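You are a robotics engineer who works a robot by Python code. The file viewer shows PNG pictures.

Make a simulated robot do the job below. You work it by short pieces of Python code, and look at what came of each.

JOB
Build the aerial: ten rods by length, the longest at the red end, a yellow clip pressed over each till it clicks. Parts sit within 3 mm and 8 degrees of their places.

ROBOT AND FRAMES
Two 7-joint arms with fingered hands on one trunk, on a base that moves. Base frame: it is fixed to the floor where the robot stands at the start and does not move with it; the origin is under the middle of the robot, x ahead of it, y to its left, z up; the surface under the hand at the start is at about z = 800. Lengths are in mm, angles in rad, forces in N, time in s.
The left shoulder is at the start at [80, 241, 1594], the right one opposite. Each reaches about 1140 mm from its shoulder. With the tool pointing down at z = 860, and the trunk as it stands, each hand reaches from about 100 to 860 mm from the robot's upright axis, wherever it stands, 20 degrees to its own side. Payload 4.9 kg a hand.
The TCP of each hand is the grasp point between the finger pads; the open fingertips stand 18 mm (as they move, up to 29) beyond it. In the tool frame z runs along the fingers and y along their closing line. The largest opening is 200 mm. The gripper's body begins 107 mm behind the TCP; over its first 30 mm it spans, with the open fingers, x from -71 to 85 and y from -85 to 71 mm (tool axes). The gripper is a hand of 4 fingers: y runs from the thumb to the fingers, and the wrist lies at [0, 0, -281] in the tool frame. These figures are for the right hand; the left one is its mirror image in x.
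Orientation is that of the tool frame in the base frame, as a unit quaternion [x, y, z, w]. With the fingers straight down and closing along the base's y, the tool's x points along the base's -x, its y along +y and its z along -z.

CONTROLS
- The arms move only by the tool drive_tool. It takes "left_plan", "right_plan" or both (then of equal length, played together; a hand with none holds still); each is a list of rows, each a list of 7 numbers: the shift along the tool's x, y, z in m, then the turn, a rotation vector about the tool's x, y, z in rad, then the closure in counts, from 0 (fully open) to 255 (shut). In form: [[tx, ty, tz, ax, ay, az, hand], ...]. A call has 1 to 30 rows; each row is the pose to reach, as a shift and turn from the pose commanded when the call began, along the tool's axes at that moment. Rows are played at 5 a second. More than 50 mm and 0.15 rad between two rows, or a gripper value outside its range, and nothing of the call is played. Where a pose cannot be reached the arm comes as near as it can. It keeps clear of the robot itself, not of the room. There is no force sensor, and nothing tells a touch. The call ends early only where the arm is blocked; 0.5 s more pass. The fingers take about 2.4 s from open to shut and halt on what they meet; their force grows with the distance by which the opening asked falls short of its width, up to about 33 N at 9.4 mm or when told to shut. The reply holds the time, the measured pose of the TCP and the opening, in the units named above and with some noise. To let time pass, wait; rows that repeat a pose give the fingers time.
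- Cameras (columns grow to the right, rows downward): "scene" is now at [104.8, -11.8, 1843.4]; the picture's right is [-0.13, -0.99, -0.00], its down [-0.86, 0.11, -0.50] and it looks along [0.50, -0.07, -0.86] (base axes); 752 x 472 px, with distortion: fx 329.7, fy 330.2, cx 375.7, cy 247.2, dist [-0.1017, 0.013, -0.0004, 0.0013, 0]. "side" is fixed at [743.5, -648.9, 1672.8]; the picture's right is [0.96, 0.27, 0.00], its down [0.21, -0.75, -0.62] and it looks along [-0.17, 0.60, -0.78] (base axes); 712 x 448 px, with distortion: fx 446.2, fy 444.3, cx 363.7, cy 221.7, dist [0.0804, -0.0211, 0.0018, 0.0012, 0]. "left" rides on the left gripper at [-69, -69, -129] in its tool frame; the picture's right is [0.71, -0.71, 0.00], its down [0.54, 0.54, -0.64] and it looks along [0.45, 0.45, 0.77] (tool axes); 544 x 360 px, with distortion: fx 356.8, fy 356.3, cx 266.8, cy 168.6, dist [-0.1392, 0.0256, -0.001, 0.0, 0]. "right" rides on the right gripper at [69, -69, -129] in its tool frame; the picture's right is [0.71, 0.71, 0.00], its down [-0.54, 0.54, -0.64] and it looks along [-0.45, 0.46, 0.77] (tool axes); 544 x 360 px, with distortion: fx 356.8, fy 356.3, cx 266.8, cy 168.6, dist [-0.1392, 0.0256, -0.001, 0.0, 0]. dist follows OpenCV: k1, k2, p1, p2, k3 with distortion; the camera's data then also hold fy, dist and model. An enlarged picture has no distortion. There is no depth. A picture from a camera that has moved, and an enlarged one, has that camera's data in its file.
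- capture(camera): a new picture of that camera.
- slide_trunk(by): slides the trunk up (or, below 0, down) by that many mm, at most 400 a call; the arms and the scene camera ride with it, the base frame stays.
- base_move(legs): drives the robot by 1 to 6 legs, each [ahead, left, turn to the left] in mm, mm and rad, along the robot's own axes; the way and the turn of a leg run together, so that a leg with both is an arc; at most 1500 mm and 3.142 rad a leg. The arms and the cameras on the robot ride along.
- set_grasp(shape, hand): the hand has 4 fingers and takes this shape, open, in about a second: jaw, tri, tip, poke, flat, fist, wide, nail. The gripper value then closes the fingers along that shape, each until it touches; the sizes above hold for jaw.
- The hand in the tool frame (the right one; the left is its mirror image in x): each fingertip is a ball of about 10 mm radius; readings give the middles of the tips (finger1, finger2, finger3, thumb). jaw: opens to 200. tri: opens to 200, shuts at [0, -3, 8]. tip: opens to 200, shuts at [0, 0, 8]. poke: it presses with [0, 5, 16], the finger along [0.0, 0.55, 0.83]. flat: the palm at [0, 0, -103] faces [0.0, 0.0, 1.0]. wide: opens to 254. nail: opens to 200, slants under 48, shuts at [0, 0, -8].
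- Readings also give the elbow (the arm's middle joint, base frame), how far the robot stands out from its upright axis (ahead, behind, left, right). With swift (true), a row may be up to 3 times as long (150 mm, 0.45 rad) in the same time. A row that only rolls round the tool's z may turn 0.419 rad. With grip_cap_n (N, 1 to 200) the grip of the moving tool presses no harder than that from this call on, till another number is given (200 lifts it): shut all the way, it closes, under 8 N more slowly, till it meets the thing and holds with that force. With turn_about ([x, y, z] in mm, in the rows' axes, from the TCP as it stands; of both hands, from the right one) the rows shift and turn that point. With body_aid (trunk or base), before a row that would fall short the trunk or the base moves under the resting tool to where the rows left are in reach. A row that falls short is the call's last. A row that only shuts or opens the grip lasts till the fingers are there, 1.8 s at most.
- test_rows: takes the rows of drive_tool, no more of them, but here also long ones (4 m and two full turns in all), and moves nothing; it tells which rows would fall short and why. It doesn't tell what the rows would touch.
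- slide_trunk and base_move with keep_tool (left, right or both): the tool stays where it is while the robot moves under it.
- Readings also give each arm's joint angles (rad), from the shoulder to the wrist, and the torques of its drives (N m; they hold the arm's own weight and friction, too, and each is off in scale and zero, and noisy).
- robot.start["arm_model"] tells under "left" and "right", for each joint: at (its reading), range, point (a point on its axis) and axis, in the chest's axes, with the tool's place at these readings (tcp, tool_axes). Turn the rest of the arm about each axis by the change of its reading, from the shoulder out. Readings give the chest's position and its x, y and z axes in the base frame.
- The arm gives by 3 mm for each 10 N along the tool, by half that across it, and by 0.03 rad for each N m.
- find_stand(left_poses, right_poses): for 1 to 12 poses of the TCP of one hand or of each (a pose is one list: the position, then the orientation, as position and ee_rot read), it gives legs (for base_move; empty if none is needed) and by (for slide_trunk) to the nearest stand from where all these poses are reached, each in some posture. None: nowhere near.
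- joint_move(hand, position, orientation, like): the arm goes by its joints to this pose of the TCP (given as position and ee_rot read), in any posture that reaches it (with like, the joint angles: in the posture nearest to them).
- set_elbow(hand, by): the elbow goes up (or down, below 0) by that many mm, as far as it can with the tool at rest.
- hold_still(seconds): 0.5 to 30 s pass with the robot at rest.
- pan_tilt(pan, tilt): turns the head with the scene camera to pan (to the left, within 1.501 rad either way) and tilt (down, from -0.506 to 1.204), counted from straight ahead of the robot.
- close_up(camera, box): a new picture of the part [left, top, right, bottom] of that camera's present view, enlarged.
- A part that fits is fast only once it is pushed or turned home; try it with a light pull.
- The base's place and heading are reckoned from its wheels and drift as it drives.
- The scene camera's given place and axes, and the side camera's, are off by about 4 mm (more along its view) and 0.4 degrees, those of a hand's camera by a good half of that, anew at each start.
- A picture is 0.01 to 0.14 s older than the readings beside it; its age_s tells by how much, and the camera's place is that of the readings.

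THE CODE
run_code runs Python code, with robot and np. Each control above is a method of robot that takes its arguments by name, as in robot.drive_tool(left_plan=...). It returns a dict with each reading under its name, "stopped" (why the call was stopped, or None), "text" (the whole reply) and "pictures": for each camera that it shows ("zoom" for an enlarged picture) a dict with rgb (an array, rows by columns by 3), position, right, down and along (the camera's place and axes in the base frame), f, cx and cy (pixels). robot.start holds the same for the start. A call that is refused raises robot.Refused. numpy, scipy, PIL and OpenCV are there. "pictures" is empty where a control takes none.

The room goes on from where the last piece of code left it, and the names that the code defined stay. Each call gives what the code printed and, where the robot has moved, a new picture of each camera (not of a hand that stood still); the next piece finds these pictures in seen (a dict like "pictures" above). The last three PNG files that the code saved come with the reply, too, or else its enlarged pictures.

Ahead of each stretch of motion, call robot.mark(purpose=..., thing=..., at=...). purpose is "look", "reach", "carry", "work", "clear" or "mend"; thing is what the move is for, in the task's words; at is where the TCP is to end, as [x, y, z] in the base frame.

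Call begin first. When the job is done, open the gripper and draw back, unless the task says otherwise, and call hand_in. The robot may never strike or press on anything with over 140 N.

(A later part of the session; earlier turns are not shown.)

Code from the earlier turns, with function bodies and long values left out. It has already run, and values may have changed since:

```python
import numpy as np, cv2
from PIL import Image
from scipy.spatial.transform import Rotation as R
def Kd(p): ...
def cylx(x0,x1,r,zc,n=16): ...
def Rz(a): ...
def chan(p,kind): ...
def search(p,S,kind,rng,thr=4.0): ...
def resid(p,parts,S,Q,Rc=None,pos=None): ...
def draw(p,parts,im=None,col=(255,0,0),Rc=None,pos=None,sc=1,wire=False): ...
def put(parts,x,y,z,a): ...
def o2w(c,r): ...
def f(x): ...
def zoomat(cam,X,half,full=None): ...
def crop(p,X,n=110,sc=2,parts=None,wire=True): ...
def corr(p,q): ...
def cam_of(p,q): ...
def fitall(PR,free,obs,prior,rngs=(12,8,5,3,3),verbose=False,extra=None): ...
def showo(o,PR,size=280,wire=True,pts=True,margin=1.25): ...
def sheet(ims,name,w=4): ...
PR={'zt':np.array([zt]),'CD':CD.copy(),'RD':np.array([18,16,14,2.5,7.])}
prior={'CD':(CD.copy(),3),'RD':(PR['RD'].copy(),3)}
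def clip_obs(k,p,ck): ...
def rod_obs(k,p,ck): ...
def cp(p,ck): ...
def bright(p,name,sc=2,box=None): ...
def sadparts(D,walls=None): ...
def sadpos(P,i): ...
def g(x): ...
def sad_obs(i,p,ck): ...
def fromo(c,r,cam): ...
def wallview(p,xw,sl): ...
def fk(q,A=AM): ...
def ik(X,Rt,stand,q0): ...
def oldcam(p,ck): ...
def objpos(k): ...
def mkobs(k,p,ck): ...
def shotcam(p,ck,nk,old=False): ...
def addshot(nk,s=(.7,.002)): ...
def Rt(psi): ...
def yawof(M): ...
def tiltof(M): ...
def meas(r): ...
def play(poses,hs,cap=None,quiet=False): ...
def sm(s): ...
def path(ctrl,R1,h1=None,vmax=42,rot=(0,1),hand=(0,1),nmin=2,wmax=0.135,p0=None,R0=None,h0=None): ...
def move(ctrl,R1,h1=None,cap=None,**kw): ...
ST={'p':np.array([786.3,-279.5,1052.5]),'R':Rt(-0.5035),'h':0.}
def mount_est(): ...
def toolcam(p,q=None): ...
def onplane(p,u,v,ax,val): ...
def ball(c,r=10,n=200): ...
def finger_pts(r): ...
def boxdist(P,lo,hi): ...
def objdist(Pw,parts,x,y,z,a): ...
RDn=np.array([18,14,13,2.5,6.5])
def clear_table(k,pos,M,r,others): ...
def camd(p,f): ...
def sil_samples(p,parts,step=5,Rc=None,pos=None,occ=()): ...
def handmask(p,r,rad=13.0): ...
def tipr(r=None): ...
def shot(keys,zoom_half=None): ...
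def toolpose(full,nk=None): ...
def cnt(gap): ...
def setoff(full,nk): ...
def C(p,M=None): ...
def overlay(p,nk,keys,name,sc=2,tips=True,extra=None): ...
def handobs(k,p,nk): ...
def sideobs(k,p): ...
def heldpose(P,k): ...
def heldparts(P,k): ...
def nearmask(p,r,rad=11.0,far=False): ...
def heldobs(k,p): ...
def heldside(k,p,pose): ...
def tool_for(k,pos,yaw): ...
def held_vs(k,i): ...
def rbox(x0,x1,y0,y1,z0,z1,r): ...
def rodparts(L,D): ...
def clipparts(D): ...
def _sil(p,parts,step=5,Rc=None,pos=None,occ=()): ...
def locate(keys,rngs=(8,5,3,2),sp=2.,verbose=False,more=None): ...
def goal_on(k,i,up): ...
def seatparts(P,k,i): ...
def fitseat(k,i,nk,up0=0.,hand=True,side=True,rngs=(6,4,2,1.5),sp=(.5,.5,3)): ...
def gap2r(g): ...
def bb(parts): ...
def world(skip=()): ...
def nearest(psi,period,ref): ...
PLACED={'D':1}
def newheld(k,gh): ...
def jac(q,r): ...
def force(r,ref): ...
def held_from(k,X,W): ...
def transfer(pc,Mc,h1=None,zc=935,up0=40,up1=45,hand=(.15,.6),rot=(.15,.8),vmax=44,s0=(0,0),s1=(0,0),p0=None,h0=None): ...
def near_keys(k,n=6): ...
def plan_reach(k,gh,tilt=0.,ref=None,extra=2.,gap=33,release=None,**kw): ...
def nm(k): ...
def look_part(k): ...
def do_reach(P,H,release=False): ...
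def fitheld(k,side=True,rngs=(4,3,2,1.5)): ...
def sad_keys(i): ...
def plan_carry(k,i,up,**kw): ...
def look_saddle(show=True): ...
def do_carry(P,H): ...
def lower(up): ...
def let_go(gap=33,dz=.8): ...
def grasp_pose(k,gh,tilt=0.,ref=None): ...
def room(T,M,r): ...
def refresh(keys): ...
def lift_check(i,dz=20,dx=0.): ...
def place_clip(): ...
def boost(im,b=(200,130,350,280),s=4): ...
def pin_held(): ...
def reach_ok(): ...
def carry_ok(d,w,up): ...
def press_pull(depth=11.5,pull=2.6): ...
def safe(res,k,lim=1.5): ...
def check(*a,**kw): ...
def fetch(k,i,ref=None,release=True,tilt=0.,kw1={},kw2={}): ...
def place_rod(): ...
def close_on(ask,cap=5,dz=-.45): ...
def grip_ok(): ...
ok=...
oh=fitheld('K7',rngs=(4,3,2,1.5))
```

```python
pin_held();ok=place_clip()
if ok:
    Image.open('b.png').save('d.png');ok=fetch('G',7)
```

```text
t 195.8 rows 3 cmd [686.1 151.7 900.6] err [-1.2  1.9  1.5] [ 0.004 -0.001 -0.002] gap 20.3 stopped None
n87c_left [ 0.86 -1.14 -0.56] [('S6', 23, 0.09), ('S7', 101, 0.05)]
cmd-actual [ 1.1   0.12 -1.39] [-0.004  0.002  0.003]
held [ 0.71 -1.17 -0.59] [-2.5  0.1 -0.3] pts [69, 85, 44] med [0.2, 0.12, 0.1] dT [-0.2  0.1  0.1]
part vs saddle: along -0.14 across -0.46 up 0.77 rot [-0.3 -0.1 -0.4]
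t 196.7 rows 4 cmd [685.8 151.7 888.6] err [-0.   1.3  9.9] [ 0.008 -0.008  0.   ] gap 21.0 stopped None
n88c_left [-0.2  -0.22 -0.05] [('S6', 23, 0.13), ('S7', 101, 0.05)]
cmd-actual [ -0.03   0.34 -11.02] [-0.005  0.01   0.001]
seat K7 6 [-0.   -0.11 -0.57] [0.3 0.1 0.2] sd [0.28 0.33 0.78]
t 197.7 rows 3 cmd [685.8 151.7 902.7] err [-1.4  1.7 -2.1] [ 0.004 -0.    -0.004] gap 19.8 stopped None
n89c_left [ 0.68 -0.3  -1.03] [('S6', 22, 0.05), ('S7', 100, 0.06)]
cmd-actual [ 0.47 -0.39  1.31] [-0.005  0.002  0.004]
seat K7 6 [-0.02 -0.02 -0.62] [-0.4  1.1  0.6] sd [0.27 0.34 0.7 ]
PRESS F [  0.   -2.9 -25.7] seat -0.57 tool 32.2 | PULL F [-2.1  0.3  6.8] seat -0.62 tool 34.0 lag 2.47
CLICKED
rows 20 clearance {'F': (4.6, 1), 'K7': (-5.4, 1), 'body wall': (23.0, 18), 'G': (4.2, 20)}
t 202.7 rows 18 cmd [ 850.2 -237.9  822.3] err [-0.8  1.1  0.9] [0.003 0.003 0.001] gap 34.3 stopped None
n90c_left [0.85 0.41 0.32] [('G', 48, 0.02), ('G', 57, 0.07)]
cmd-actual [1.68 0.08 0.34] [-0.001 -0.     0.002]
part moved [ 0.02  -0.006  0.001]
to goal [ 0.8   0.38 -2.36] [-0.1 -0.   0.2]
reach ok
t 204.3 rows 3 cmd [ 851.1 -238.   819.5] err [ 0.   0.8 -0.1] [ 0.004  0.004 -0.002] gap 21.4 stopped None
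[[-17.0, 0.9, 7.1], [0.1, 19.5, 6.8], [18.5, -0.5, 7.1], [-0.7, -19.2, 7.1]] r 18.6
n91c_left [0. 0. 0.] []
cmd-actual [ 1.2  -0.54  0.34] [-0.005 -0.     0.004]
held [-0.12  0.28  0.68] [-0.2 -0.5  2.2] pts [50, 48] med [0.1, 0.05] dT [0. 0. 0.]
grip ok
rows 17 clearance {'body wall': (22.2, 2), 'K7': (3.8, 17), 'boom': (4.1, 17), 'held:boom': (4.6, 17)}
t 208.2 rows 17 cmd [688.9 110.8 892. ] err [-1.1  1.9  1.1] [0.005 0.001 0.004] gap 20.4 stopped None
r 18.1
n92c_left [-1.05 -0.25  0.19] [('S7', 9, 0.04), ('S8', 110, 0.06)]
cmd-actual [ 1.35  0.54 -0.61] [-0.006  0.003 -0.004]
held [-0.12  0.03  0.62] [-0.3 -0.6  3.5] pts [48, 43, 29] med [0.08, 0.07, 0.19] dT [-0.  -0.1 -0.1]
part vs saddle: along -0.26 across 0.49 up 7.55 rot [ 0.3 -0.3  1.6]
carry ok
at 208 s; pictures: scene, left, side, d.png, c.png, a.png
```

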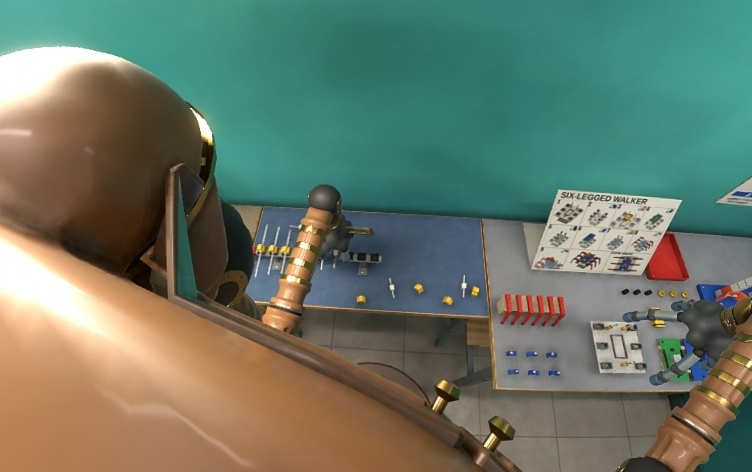

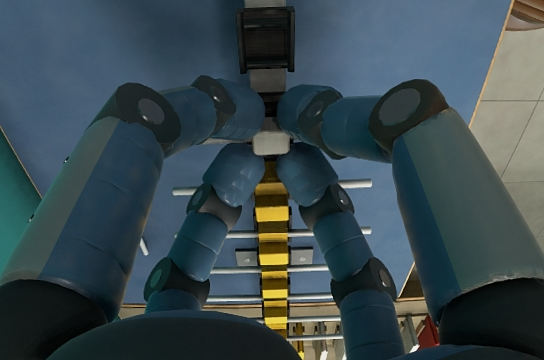

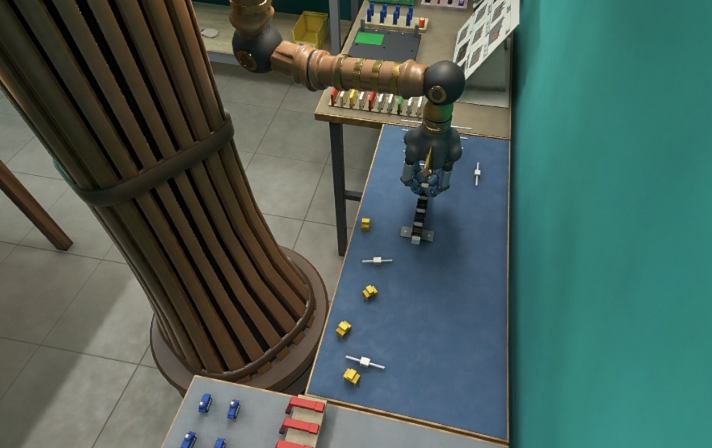

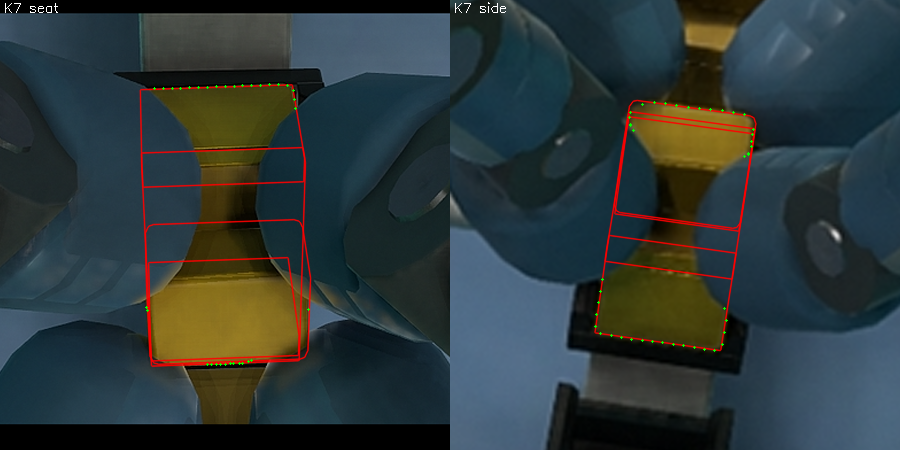

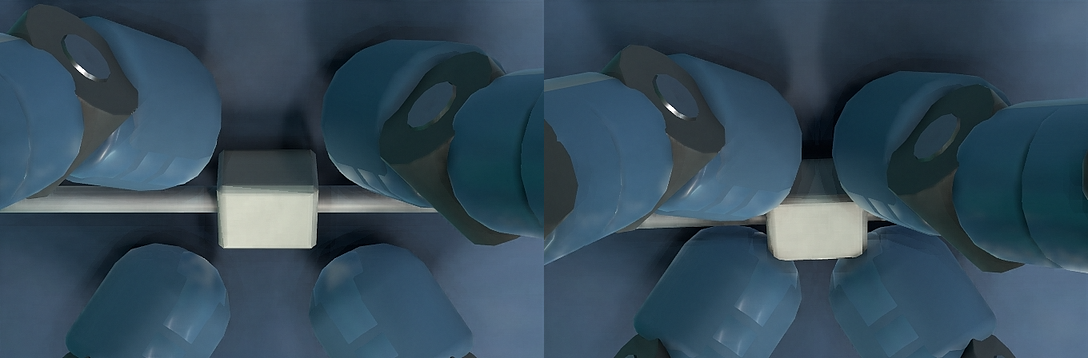

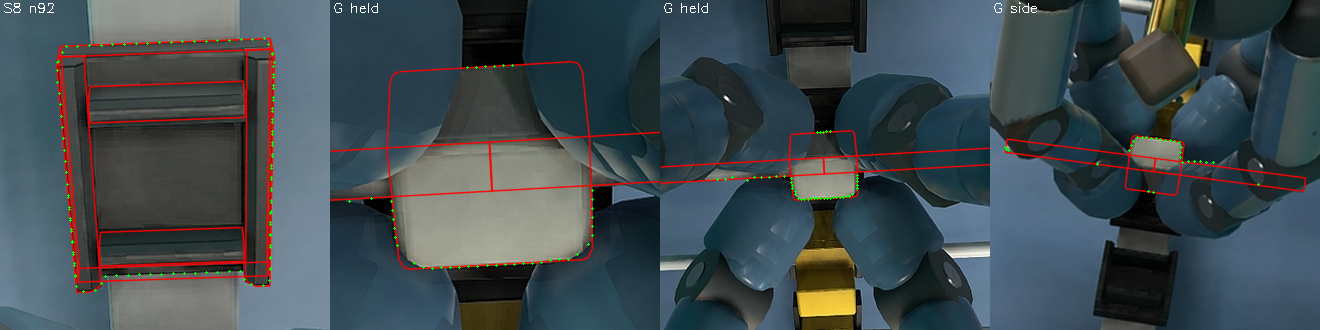

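```python
ok=place_rod()
if ok:
    Image.open('b.png').save('d.png');ok=fetch('K10',7,ref=np.radians(-150),release=False,kw1=dict(rot=(.1,.92)),kw2=dict(rot=(.1,.9)))
```

```text
t 209.2 rows 3 cmd [689.5 111.1 886.7] err [0.3 0.6 3.9] [ 0.002 -0.003 -0.002] gap 20.5 stopped None
n93c_left [-0.8  -0.66 -0.08] [('S7', 6, 0.09), ('S8', 101, 0.06)]
cmd-actual [ 0.21  0.68 -1.91] [-0.004  0.004  0.004]
held [-0.13 -0.02  0.6 ] [-0.2 -0.7  3.9] pts [47, 44, 30] med [0.08, 0.1, 0.35] dT [-0.  0.  0.]
part vs saddle: along -0.30 across -1.14 up 3.49 rot [-0.1 -0.1 -0.1]
NOT RELEASED
at 209 s; pictures: scene, left, side, a.png
```

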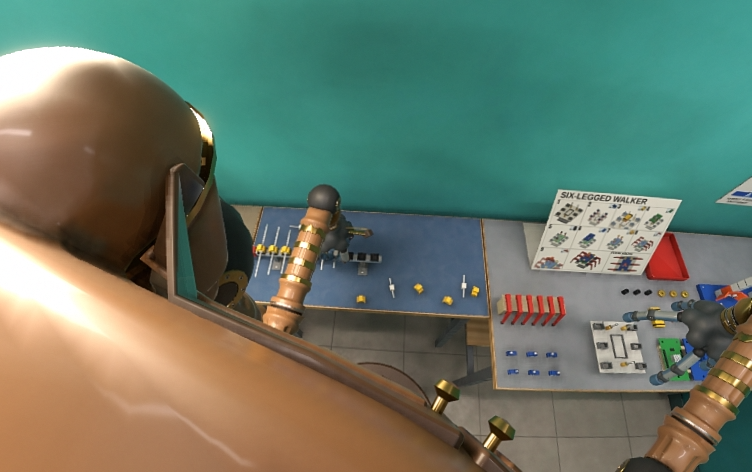

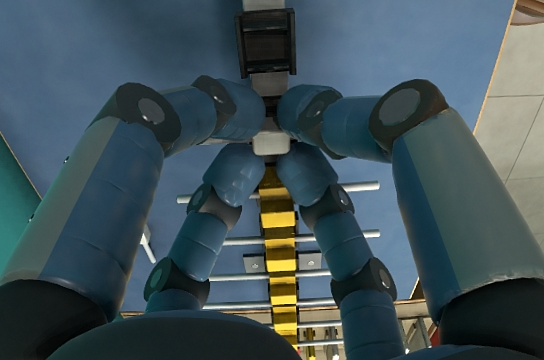

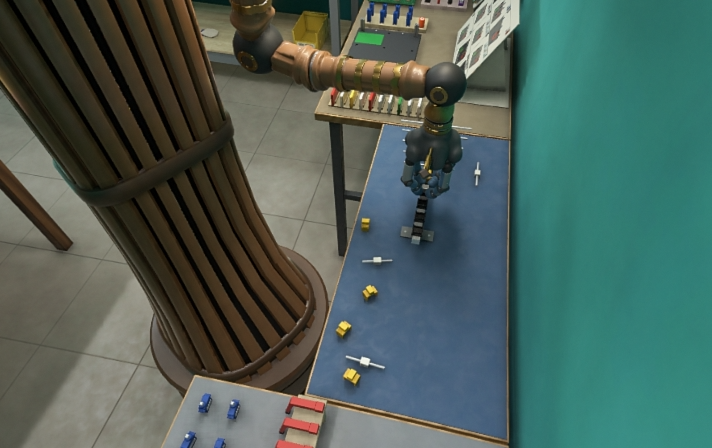

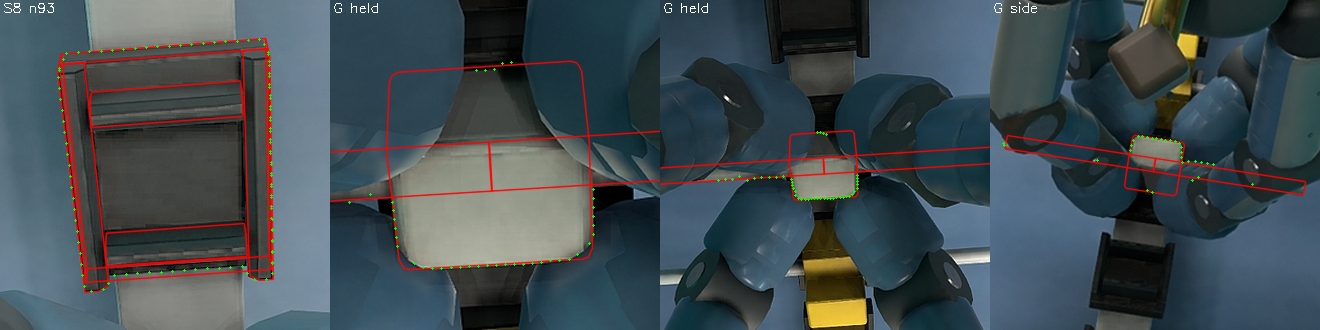

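```python
r=play([(ST['p']+[-.7,.1,.8],ST['R']),(ST['p']+[-.9,.15,.3],ST['R'])],[ST['h']]*2);d,w=look_saddle()
def lower(up):
    k,i=ST['held'],ST['i'];ST['dp'][:2]=0.35*ST['dp'][:2]+0.65*np.array([.68,.38])
    pc,Mc=C(*goal_on(k,i,up));dz=ST['p'][2]-pc[2]
    r=move([pc+[0,0,dz*.75],pc],Mc,vmax=4,nmin=3,rot=(0,.5));return look_saddle()
ok=False
if abs(d[0])<.8 and abs(d[1])<.8 and d[2]<4:
    s=let_go(dz=.5);ok=abs(s[2])<.6 and np.abs(np.degrees(s[3:])).max()<3;print('SEATED',ok)
if ok:
    Image.open('b.png').save('d.png');ok=fetch('K10',7,ref=np.radians(-150),release=False,kw1=dict(rot=(.1,.92)),kw2=dict(rot=(.1,.9)))
```

```text
t 209.8 rows 2 cmd [688.6 111.3 887. ] err [-0.3 -0.1  2.3] [ 0.002 -0.003 -0.002] gap 20.2 stopped None
n94c_left [-0.64  0.01 -0.69] [('S7', 7, 0.01), ('S8', 101, 0.08)]
cmd-actual [ 0.19  0.46 -1.75] [-0.001  0.005  0.001]
held [-0.11 -0.28  0.52] [-0.3 -0.6  3.4] pts [43, 41, 27] med [0.12, 0.12, 0.28] dT [ 0.1  0.  -0. ]
part vs saddle: along -0.20 across -0.27 up 3.54 rot [-0.3  0.  -0.4]
t 211.1 rows 2 cmd [688.6 111.3 887.5] err [-0.5  0.4  1.5] [ 0.003 -0.001 -0.002] gap 33.1 stopped None
n95c_left [-0.68  0.01 -0.68] [('S7', 26, 0.05), ('S8', 100, 0.09)]
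cmd-actual [ 0.8   0.49 -0.98] [-0.002  0.003  0.001]
seat G 7 [ 0.09  0.21 -0.03] [ 0.6 -0.3 -0.2] sd [0.41 0.28 0.64]
SEATED True
rows 21 clearance {'boom': (2.1, 1), 'K7': (1.7, 1), 'G': (4.9, 1), 'K10': (4.2, 21)}
t 215.8 rows 21 cmd [ 639.4 -358.   836.7] err [-0.   1.2 -0.6] [ 0.004 -0.001  0.007] gap 33.1 stopped None
n96c_left [ 1.52 -0.09 -0.44] [('K10', 41, 0.03), ('J', 34, 0.19), ('K9', 83, 0.07), ('K10', 52, 0.07)]
cmd-actual [ 0.85 -0.84  0.45] [-0.003  0.    -0.004]
part moved [-0.082  0.003 -0.   ]
to goal [-0.13 -0.53 -1.75] [-0.2  0.  -0.3]
reach ok
t 217.2 rows 3 cmd [ 638.8 -358.4  834.5] err [-0.1  1.   1.4] [ 0.008 -0.003  0.003] gap 19.2 stopped None
[[-18.4, 0.6, 7.9], [-0.2, 18.2, 8.2], [18.1, 0.1, 7.7], [0.3, -19.0, 8.0]] r 18.4
n97c_left [ 1.94 -0.71  0.14] [('J', 32, 0.16), ('K9', 85, 0.05)]
cmd-actual [ 1.09 -1.23 -0.29] [-0.005  0.003 -0.   ]
held [ 0.08 -0.01 -0.13] [-0.6  1.5 -0.6] pts [78, 88] med [0.09, 0.08] dT [0. 0. 0.]
grip ok
rows 23 clearance {'held:boom': (5.6, 23)}
t 222.3 rows 23 cmd [688.8 110.8 908.8] err [-0.9  1.6  1.7] [0.004 0.002 0.   ] gap 20.1 stopped None
r 17.9
n98c_left [-0.36 -0.26 -1.76] [('S7', 31, 0.02), ('S8', 106, 0.07)]
cmd-actual [ 0.88 -0.86 -1.12] [-0.003 -0.002 -0.   ]
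held [ 0.35 -0.16 -0.04] [-0.6  1.8 -2.1] pts [88, 83, 45] med [0.07, 0.08, 0.13] dT [-0.3  0.   0. ]
part vs saddle: along 1.46 across -0.06 up 9.23 rot [ 0.1  0.2 -1.5]
carry ok
at 222 s; pictures: scene, left, side, d.png, c.png, a.png
```

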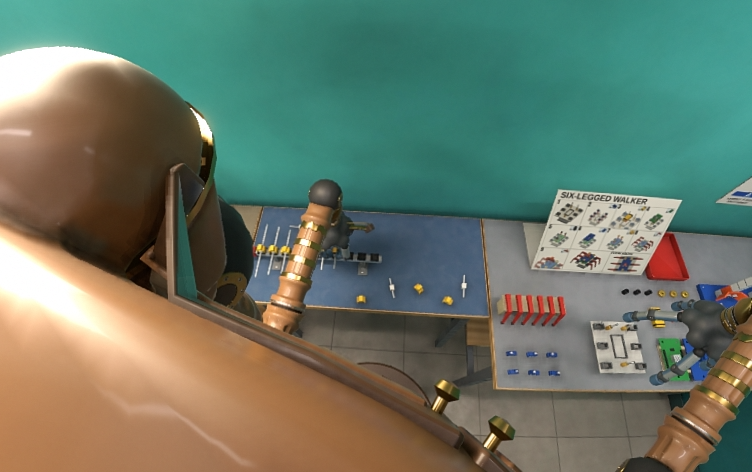

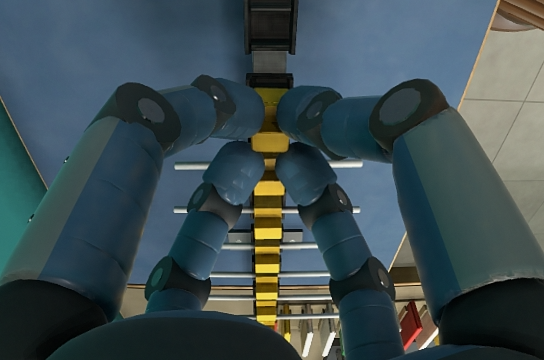

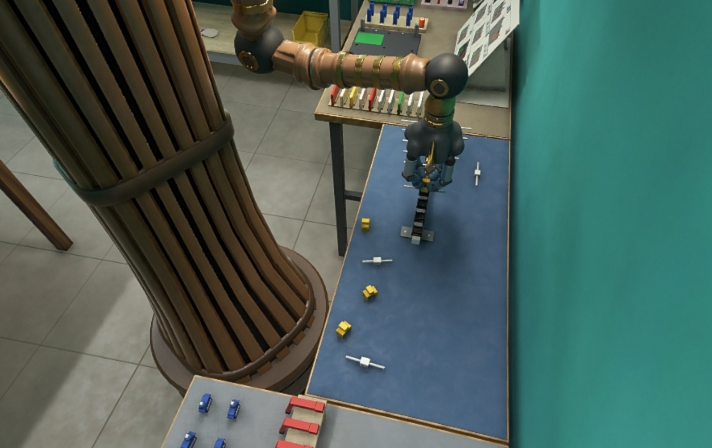

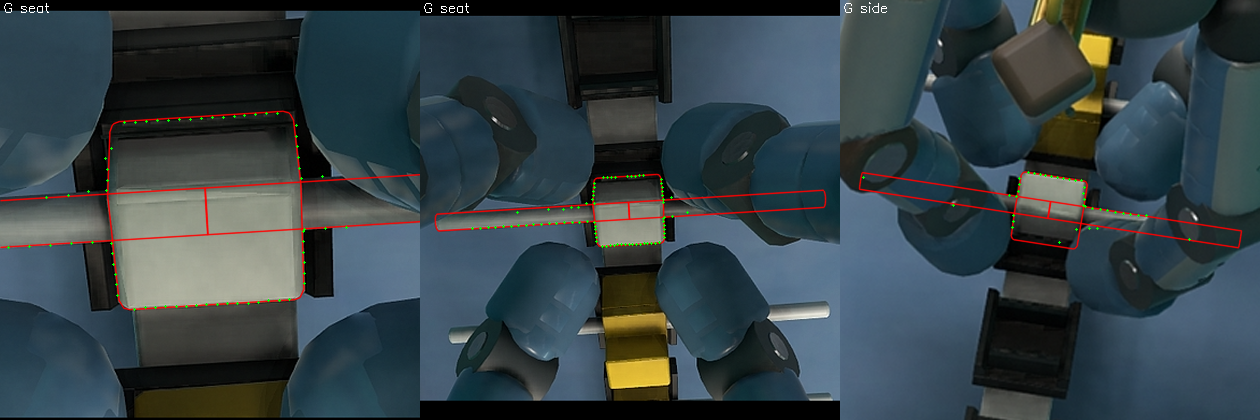

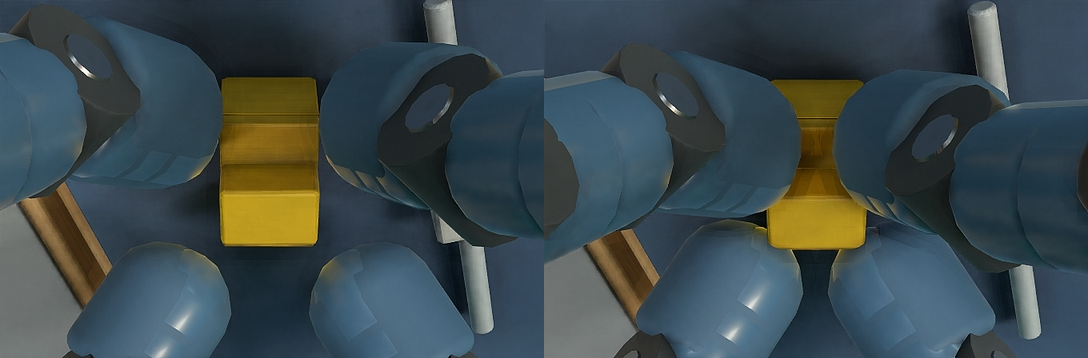

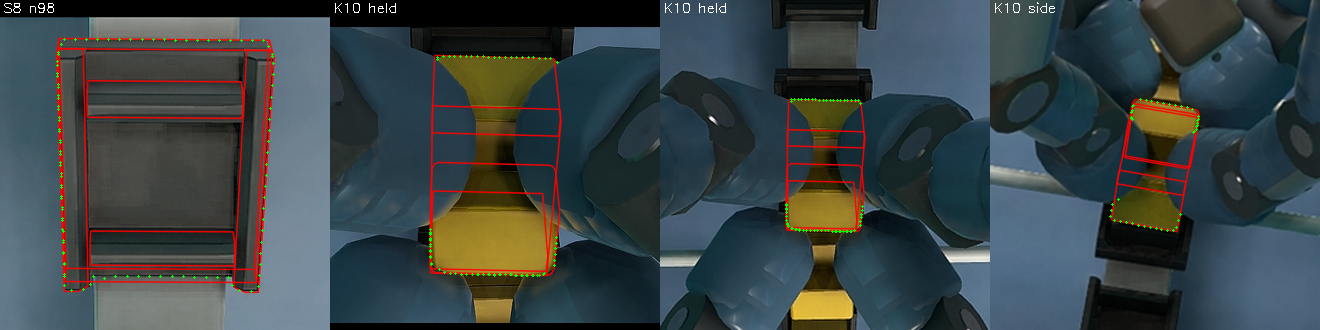

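```python
def lower(up):
    k,i=ST['held'],ST['i'];ST['dp'][:2]=np.array([.4,.7])*ST['dp'][:2]+np.array([.6,.3])*np.array([.68,.38])
    pc,Mc=C(*goal_on(k,i,up));dz=ST['p'][2]-pc[2]
    r=move([pc+[0,0,dz*.75],pc],Mc,vmax=4,nmin=3,rot=(0,.5));return look_saddle()
ok=place_clip()
refresh(['B']);print(PR['B'])
def room_rods(T,M,r,rad=10):
    F=finger_pts(r);out={}
    for h in (0,10,20,30,45,60):
        Pw=F@M.T+T+[0,0,h]
        for k,i in PLACED.items():
            if k[0]=='K': continue
            c,a=sadpos(PR,i);d=objdist(Pw,rodparts(PR[k][3],RDn),*c,a-np.pi/2)-rad
            if d<16: out[k]=min(out.get(k,99),round(float(d),1))
    return out
for tl in (0,-3,-5):
    T,M=grasp_pose('B',10.3,tl,np.radians(-130));print(tl,room_rods(T,M,25.5),room_rods(T,M,18.5))
```

```text
t 223.2 rows 3 cmd [688.7 109.6 900.1] err [-0.7  1.6  1.7] [ 0.003 -0.003 -0.002] gap 20.1 stopped None
n99c_left [-0.69  0.22 -0.21] [('S7', 22, 0.03), ('S8', 102, 0.06)]
cmd-actual [ 0.23 -0.29 -1.38] [-0.001  0.003  0.004]
held [ 0.42 -0.17 -0.  ] [-0.6  2.  -2.1] pts [88, 84, 44] med [0.05, 0.06, 0.17] dT [-0.4  0.1  0.1]
part vs saddle: along -0.32 across -0.69 up 0.90 rot [-0.3  0.3 -0.3]
t 224.1 rows 4 cmd [688.3 109.7 888. ] err [ 1.   1.8 11.3] [ 0.006 -0.011 -0.001] gap 21.1 stopped None
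n100c_left [-0.38  1.24  0.06] [('S7', 23, 0.04), ('S8', 96, 0.06)]
cmd-actual [  0.03  -0.12 -11.11] [-0.005  0.013  0.001]
seat K10 7 [-0.04 -0.03 -0.57] [0.1 0.4 0.3] sd [0.28 0.32 0.69]
t 225.2 rows 3 cmd [688.3 109.7 902.1] err [-0.4  2.2 -1. ] [-0.    -0.004 -0.002] gap 20.8 stopped None
n101c_left [-0.94 -0.11  0.08] [('S7', 22, 0.02), ('S8', 101, 0.07)]
cmd-actual [ 0.45 -0.47  0.69] [-0.002  0.005  0.004]
seat K10 7 [-0.02  0.03 -0.53] [-0.3  0.6  0.5] sd [0.28 0.32 0.69]
PRESS F [  1.   -2.6 -26. ] seat -0.57 tool 31.7 | PULL F [-0.5  0.1  6.5] seat -0.53 tool 34.0 lag 1.82
CLICKED
B [-0.01 -0.07] 0.0 98 108 0.06 | 
[810.168 267.864   1.635  89.713]
0 {'A': 1.5, 'C': 11.5, 'Q': 13.6} {'A': 3.2, 'C': 11.5, 'Q': 13.8}
-3 {'A': 1.5, 'C': 12.9, 'Q': 15.8} {'A': 3.3, 'C': 13.1}
-5 {'A': 1.6, 'C': 14.0} {'A': 3.6, 'C': 14.3}
at 225 s; pictures: scene, left, side, a.png, b.png
```

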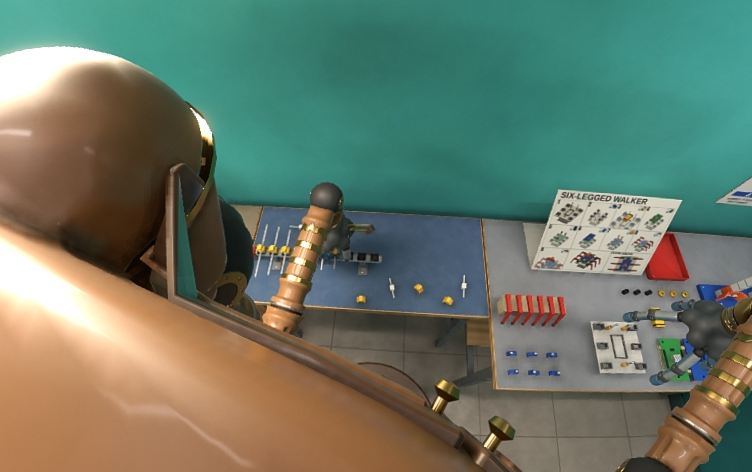

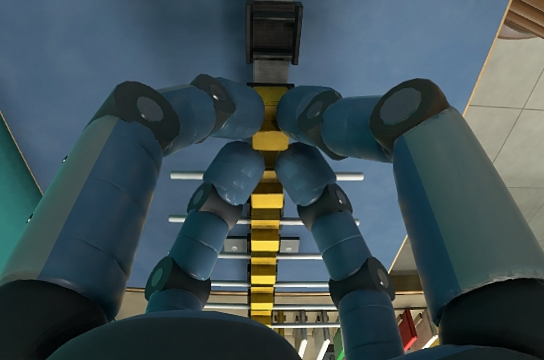

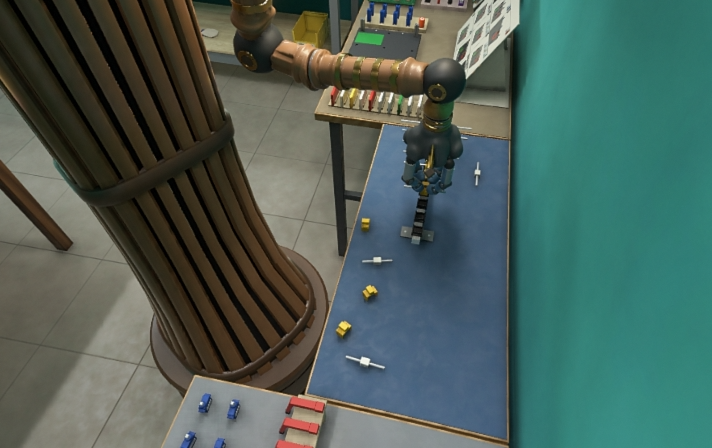

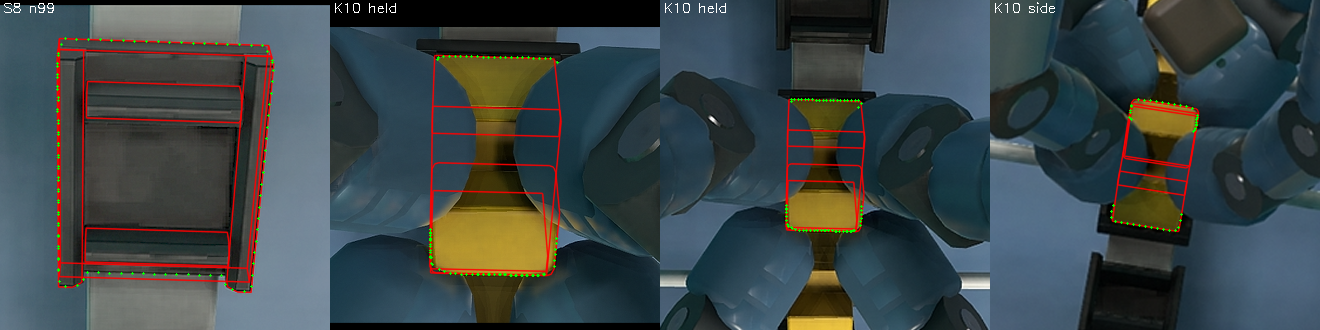

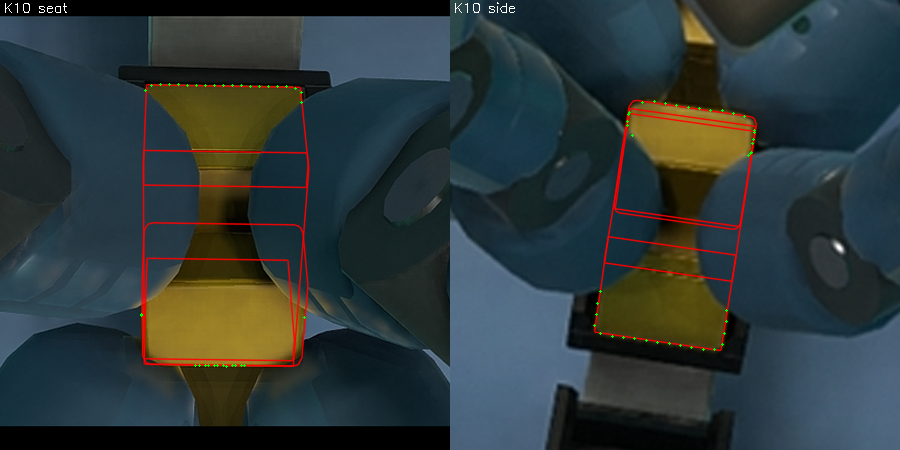

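```python
def knuckle(r):
    c=np.array([0,-(66.5+(r-27)*.35),-48.5]);a=np.arange(24)*np.pi/12
    return np.array([c+[x,13*np.cos(t),13*np.sin(t)] for x in np.linspace(-12.5,12.5,7) for t in a])
def knuckle_room(T,M,r):
    c,a=sadpos(PR,2);return round(min(objdist(knuckle(r)@M.T+T+[0,0,h],rodparts(PR['A'][3],RDn),*c,a-np.pi/2) for h in np.arange(0,30,2.)),1)
_gp=grasp_pose
def grasp_pose(k,gh,tilt=0.,ref=None):
    if k!='B': return _gp(k,gh,tilt,ref)
    T,M=_gp(k,gh,0,ref);a=PR[k][2];u=np.array([np.cos(a),np.sin(a),0]);ax=np.array([np.sin(a),-np.cos(a),0])
    M=R.from_rotvec(ax*np.radians(tilt)).as_matrix()@M
    c=np.r_[PR[k][:2],PR['zt'][0]+gh]-u*BOFF;return c-M@[0,0,8],M
for BOFF in (0,2,3):
  for tl in (0,5,6):
    T,M=grasp_pose('B',11.4,tl,np.radians(-130));print(BOFF,tl,knuckle_room(T,M,24.5),knuckle_room(T,M,18.5),room_rods(T,M,24.5))
```

```text
0 0 0.0 0.0 {'A': 1.9, 'C': 11.5, 'Q': 13.7}
0 5 0.0 0.0 {'A': 6.8, 'C': 8.8}
0 6 0.0 1.0 {'A': 7.8, 'C': 8.2}
2 0 0.0 0.0 {'A': 3.9, 'C': 10.1, 'Q': 15.1}
2 5 0.5 2.0 {'A': 8.8, 'C': 7.3}
2 6 1.5 3.0 {'A': 9.8, 'C': 6.6}
3 0 0.0 0.0 {'A': 4.9, 'C': 9.4, 'Q': 15.8}
3 5 1.5 3.0 {'A': 9.8, 'C': 6.5}
3 6 2.5 4.0 {'A': 10.8, 'C': 5.8}
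at 225 s; pictures: none, as the robot has not moved
```

```python
import inspect
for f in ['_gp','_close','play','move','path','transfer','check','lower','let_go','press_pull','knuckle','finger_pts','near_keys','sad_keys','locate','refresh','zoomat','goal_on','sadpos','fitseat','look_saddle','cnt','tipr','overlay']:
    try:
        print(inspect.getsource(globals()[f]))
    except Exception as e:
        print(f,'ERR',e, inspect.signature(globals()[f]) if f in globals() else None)
s=robot.capture(camera='side');Image.fromarray(s['pictures']['side']['rgb']).resize((1424,896)).save('a.png')
```

```text
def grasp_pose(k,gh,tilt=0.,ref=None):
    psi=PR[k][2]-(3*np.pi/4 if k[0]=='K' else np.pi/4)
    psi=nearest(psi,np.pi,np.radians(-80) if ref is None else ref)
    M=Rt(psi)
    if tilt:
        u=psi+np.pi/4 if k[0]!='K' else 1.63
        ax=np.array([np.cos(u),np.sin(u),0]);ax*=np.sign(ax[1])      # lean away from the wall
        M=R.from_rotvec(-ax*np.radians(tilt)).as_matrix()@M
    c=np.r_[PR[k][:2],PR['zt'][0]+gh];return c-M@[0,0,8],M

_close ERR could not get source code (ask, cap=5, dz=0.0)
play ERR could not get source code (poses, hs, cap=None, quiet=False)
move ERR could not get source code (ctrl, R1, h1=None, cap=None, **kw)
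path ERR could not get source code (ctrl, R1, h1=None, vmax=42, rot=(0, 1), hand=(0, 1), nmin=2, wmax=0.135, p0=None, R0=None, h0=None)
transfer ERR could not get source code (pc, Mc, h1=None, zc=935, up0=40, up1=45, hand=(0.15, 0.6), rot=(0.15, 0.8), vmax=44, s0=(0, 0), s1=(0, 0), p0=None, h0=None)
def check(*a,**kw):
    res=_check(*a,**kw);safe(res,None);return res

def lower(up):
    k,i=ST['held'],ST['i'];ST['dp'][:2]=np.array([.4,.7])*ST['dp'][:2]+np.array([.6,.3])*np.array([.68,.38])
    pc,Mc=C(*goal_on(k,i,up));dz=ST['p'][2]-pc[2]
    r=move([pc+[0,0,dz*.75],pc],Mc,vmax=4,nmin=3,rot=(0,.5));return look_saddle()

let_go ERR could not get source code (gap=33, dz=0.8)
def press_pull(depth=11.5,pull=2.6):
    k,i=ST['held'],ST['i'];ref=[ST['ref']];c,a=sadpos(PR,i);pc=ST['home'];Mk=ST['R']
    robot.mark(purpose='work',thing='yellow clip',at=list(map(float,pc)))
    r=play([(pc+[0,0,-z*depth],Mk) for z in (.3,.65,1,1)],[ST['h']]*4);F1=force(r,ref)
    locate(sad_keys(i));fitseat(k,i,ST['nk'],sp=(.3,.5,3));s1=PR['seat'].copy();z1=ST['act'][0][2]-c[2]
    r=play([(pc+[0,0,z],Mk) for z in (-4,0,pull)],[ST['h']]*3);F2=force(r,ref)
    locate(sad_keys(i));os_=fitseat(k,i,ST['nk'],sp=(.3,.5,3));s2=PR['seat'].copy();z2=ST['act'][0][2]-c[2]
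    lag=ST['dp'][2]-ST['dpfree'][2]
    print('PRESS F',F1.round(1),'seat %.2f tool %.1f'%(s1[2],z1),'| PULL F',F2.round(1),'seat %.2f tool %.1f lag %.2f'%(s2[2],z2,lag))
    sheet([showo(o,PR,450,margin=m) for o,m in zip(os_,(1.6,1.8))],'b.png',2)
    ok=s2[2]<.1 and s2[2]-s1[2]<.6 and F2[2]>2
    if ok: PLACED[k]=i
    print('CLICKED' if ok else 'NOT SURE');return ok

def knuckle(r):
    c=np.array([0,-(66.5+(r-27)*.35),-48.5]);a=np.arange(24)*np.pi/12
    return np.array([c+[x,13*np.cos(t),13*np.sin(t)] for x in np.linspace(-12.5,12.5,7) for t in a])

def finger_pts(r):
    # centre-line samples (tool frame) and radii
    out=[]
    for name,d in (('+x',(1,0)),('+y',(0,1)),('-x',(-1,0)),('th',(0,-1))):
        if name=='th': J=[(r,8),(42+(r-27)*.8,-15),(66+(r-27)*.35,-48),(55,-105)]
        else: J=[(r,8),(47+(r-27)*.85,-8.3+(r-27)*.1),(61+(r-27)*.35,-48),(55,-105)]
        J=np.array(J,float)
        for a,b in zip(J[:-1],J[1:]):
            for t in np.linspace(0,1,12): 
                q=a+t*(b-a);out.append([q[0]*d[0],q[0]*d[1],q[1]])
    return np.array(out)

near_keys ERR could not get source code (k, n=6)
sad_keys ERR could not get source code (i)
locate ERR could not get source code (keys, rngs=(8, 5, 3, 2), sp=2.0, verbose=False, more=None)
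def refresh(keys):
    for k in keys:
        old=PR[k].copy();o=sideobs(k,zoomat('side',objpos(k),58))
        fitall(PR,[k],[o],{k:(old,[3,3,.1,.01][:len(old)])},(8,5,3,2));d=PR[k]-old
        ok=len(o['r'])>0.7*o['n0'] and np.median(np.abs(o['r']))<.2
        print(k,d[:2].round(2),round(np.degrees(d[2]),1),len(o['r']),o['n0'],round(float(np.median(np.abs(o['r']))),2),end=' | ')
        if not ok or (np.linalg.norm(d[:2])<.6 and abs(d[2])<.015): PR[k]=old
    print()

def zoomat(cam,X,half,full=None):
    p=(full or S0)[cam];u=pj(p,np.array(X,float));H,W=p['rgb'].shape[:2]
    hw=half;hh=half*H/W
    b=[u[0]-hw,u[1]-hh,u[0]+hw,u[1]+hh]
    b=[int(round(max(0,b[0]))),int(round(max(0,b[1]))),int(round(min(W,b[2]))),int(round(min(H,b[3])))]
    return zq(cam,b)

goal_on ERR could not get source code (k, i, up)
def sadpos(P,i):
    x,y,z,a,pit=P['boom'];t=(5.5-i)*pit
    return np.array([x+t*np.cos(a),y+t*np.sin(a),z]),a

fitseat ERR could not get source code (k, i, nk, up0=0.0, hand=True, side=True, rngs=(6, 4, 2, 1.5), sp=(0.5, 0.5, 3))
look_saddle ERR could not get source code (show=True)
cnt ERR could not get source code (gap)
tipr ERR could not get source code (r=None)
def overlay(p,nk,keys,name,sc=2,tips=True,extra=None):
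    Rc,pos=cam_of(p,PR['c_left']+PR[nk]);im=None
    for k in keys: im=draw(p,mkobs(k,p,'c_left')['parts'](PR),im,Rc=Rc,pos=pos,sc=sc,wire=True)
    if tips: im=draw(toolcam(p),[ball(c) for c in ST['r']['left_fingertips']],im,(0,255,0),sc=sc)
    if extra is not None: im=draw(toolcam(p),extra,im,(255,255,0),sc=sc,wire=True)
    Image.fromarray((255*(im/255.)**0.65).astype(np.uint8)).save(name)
at 225 s; pictures: a.png
```

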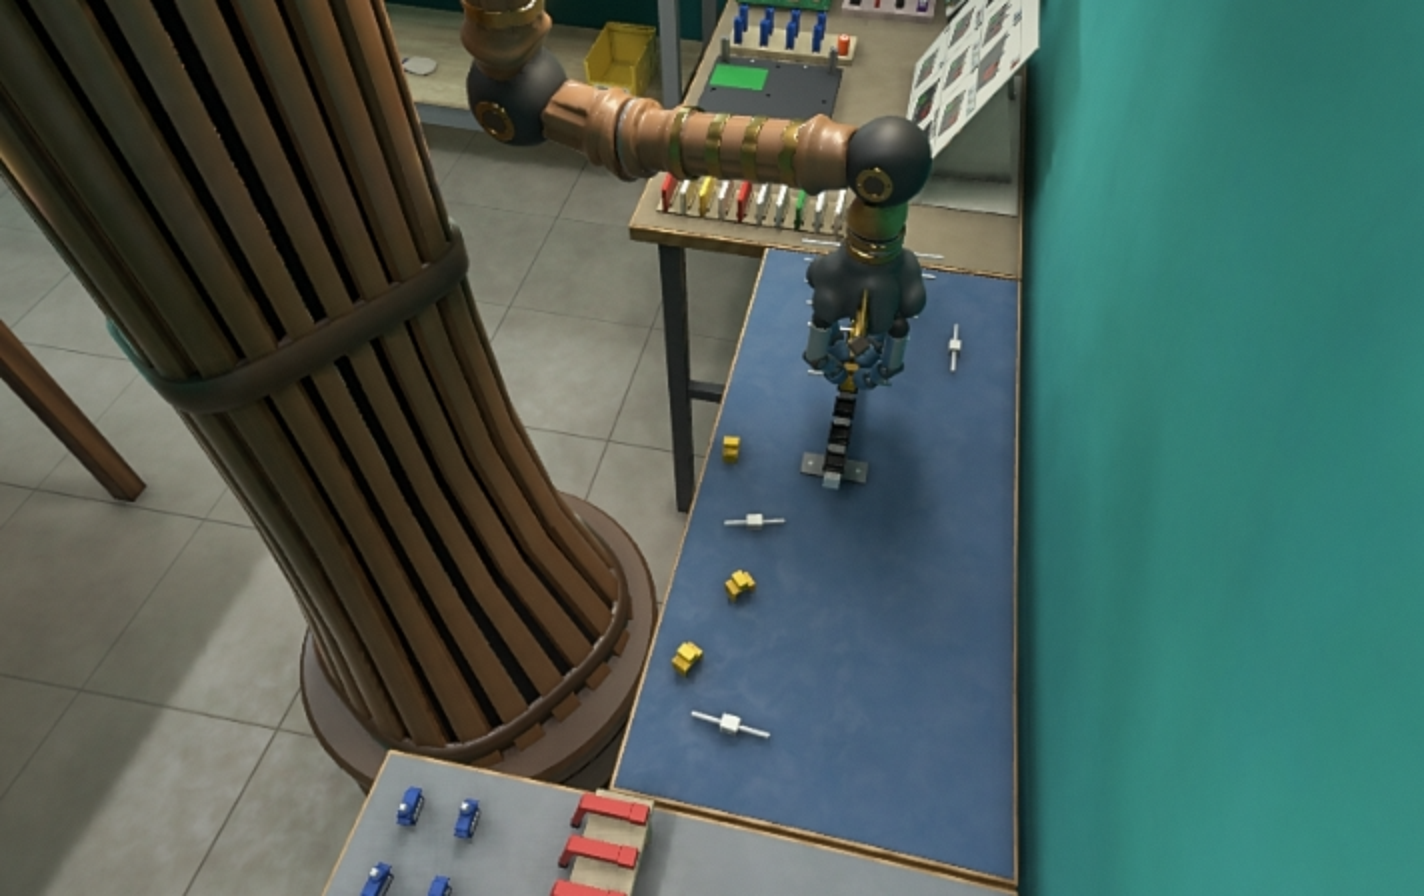

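```python
import dis,io
def brief(f):
    out=[];line=None
    for ins in dis.get_instructions(f):
        if ins.opname in('RESUME','PRECALL','PUSH_NULL','CACHE','COPY_FREE_VARS','MAKE_CELL','KW_NAMES','NOP'): 
            if ins.opname=='KW_NAMES': out.append('kw'+str(f.__code__.co_consts[ins.arg]))
            continue
        if ins.opname.startswith('LOAD'): out.append(str(ins.argrepr).replace('NULL + ','').replace('NULL|self + ','.')[:30])
        elif ins.opname.startswith('STORE'): out.append('=>'+str(ins.argrepr)+';')
        elif ins.opname.startswith('CALL'): out.append('()%s'%ins.arg)
        elif ins.opname=='BINARY_OP': out.append(ins.argrepr)
        elif ins.opname=='BINARY_SUBSCR': out.append('[]')
        elif ins.opname=='POP_TOP': out.append(';')
        else: out.append(ins.opname.lower().replace('pop_jump_','j').replace('build_','b_')+(':'+ins.argrepr if ins.argrepr else ''))
    return ' '.join(out)
for f in ['plan_reach','do_reach','look_part','_close','plan_carry','do_carry','sad_keys','let_go','look_saddle']:
    print(f,':',brief(globals()[f]));print()
```

```text
plan_reach : grasp_pose + NULL k, gh tilt, ref ()4 =>G, G; 0 [] DP_T + 0 0 extra b_list + =>pc, kw; setdefault + NULL|self 'zc' 935 ()2 ; release jif_none:to L1 ST 'p' [] 0 0 release b_list + =>p0; transfer + NULL pc, G 1 [] cnt + NULL gap ()1 b_tuple p0 cnt + NULL gap ()1 ('p0', 'h0') b_const_key_map kw dict_merge ()1 unpack_sequence =>P, H; p0 ST 'R' [] b_tuple b_list 2 * P + =>P; cnt + NULL gap ()1 b_list 2 * H + =>H; jump_forward:to L2 transfer + NULL pc, G 1 [] cnt + NULL gap ()1 b_tuple b_map kw dict_merge ()1 unpack_sequence =>P, H; check + NULL P, H np array + NULL|self b_list (0.6, 0.6, -0.6) list_extend ()1 () ('dp', 'skip') ()4 ; G ST 'G' =>; k ST 'k' =>; gh ST 'ghp' =>; tilt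, ref b_tuple ST 'args' =>; P, H b_tuple return_value

do_reach : ST 'k' [] =>k; release to_bool jif_false:to L1 robot mark + NULL|self 'clear' nm + NULL ST 'held' [] ()1 list + NULL map + NULL float P 1 [] 0 [] ()2 ()1 ('purpose', 'thing', 'at') ()3 ; play + NULL P None 2 binary_slice H None 2 binary_slice True ('quiet',) ()3 ; P 2 None binary_slice H 2 None binary_slice =>H, P; robot mark + NULL|self 'reach' nm + NULL k ()1 list + NULL map + NULL float ST 'G' [] 0 [] ()2 ()1 ('purpose', 'thing', 'at') ()3 ; play + NULL P, H ()2 =>r; look_part + NULL k ()1 return_value

look_part : k b_tuple <code object more at 0x7f6e41c make_function set_function_attribute:closure =>more; locate + NULL k b_list near_keys + NULL k ()1 + more ('more',) ()2 =>O; PR k [] copy + NULL|self ()0 =>old, O; get_iter o swap b_list swap get_iter for_iter:to L3 =>o, o; 'name' [] split + NULL|self ()0 0 [] k compare_op:bool(==) jif_true:to L2 jump_backward:to L1 o list_append jump_backward:to L1 end_for ; =>mine; =>o; fitall + NULL PR k b_list mine k old b_list (1.5, 1.5, 0.03, 0.01) list_extend None len + NULL old ()1 binary_slice b_tuple b_map (4, 2, 1.5) ()5 ; print + NULL 'part moved' PR k [] old - None 3 binary_slice round + NULL|self 3 ()1 ()2 ; grasp_pose + NULL k ST 'ghp' [] b_list ST 'args' [] list_extend ()6 ()0 =>G, G; ST 'G' =>; print + NULL 'to goal' G 0 [] ST 'act' [] 0 [] - round + NULL|self 2 ()1 np degrees + NULL|self R from_matrix + NULL|self G 1 [] ST 'act' [] 1 [] T @ ()1 as_rotvec + NULL|self ()0 ()1 round + NULL|self 1 ()1 ()3 ; O return_value swap ; swap =>o; reraise

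_close : ST 'k' [] =>k; ST 'G' [] =>G; C + NULL G 0 [] G 1 [] TCO @ - G 1 [] ()2 unpack_sequence =>pc, Mc; pc 0 0 dz b_list + =>pc; play + NULL pc b_list (0, 0, 0.5) list_extend + Mc b_tuple pc, Mc b_tuple pc, Mc b_tuple b_list ST 'h' [] cnt + NULL ask ()1 cnt + NULL ask ()1 b_list cap ('cap',) ()3 =>r; print + NULL r 'left_fingertips' [] 'r %.1f' tipr + NULL ()0 % ()2 ; locate + NULL near_keys + NULL k ()1 ()1 ; newheld + NULL k ST 'ghp' [] ()2 ; 0.05 prior 'H' [] 1 [] k 0 [] 'K' compare_op:bool(!=) jif_false:to L1 3 jump_forward:to L2 4 =>; k 0 [] 'K' compare_op:bool(==) jif_false:to L3 1.0 prior 'H' [] 1 [] 0 =>; fitheld + NULL k False (7, 4, 2, 1.5) ('side', 'rngs') ()3 =>oh; zq + NULL 'left' b_list (170, 60, 370, 192) list_extend ()2 ST 'post' =>; ONT discard + NULL|self k ()1 ; oh return_value

plan_carry : goal_on + NULL k, i up ()3 =>G, kw; setdefault + NULL|self 'zc' 945 ()2 ; transfer + NULL G 0 [] DP_B + G 1 [] b_tuple b_map kw dict_merge ()1 unpack_sequence =>P, H; i ST 'i' =>; check + NULL P, H k np array + NULL|self b_list (0.6, 0.6, -0.6) list_extend ()1 18.3 ('held', 'dp', 'r0') ()5 ; P, H b_tuple return_value

do_carry : ST 'held' [] ST 'i' [] =>i, k; robot mark + NULL|self 'carry' nm + NULL k ()1 list + NULL map + NULL float goal_on + NULL k, i 0 ()3 0 [] ()2 ()1 ('purpose', 'thing', 'at') ()3 ; play + NULL P, H ()2 =>r; print + NULL 'r %.1f' tipr + NULL ()0 % ()1 ; look_saddle + NULL ()0 return_value

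sad_keys : i, i 1 + b_tuple get_iter j swap b_list swap get_iter for_iter:to L3 =>j, j; 10 compare_op:bool(<=) jif_true:to L2 jump_backward:to L1 'S%d' j % list_append jump_backward:to L1 end_for ; swap =>j; return_value swap ; swap =>j; reraise

let_go : ST 'held' [] ST 'i' [] =>i, k; robot mark + NULL|self 'clear' nm + NULL k ()1 list + NULL map + NULL float ST 'p' [] b_list (0, 0, 45) list_extend + ()2 ()1 ('purpose', 'thing', 'at') ()3 ; play + NULL ST 'p' [] 0 0 dz b_list + ST 'R' [] b_tuple b_list 2 * cnt + NULL gap ()1 b_list 2 * ()2 =>r; locate + NULL sad_keys + NULL i ()1 ()1 ; fitseat + NULL k, i ST 'nk' [] ()3 =>os_, i; PLACED k =>; sheet + NULL zip + NULL os_, k 0 [] 'K' compare_op:bool(!=) jif_false:to L1 40 PR k [] 3 [] / 110 PR k [] 3 [] / 1.1 b_tuple jump_forward:to L2 (1.6, 1.8) ()2 get_iter o m swap b_list swap get_iter for_iter:to L4 unpack_sequence =>o, m; showo + NULL o PR 420 m ('margin',) ()4 list_append jump_backward:to L3 end_for ; swap =>m; =>o; 'b.png' 3 ()3 ; PR 'seat' [] copy + NULL|self ()0 return_value swap ; swap =>m; =>o; reraise

look_saddle : ST 'held' [] ST 'i' [] =>i, k; locate + NULL sad_keys + NULL i ()1 ()1 =>O; fitheld + NULL k (6, 4, 2, 1.5) ('rngs',) ()2 =>oh; held_vs + NULL k, i ()2 unpack_sequence =>d, w; show to_bool jif_false:to L7 sheet + NULL O -1 None binary_slice get_iter o swap b_list swap get_iter for_iter:to L2 =>o; showo + NULL o PR 330 1.3 ('margin',) ()4 list_append jump_backward:to L1 end_for ; swap =>o; zip + NULL oh, k 0 [] 'K' compare_op:bool(==) jif_false:to L3 (1.5, 2.5, 2.5) jump_forward:to L4 30 PR k [] 3 [] / 90 PR k [] 3 [] / 1.1 b_tuple ()2 get_iter o m swap b_list swap get_iter for_iter:to L6 unpack_sequence =>o, m; showo + NULL o PR 330 m ('margin',) ()4 list_append jump_backward:to L5 end_for ; swap =>m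; =>o; + 'a.png' 4 ()3 ; d, w b_tuple return_value swap ; swap =>o; reraise swap ; swap =>m; =>o; reraise
at 225 s; pictures: none, as the robot has not moved
```

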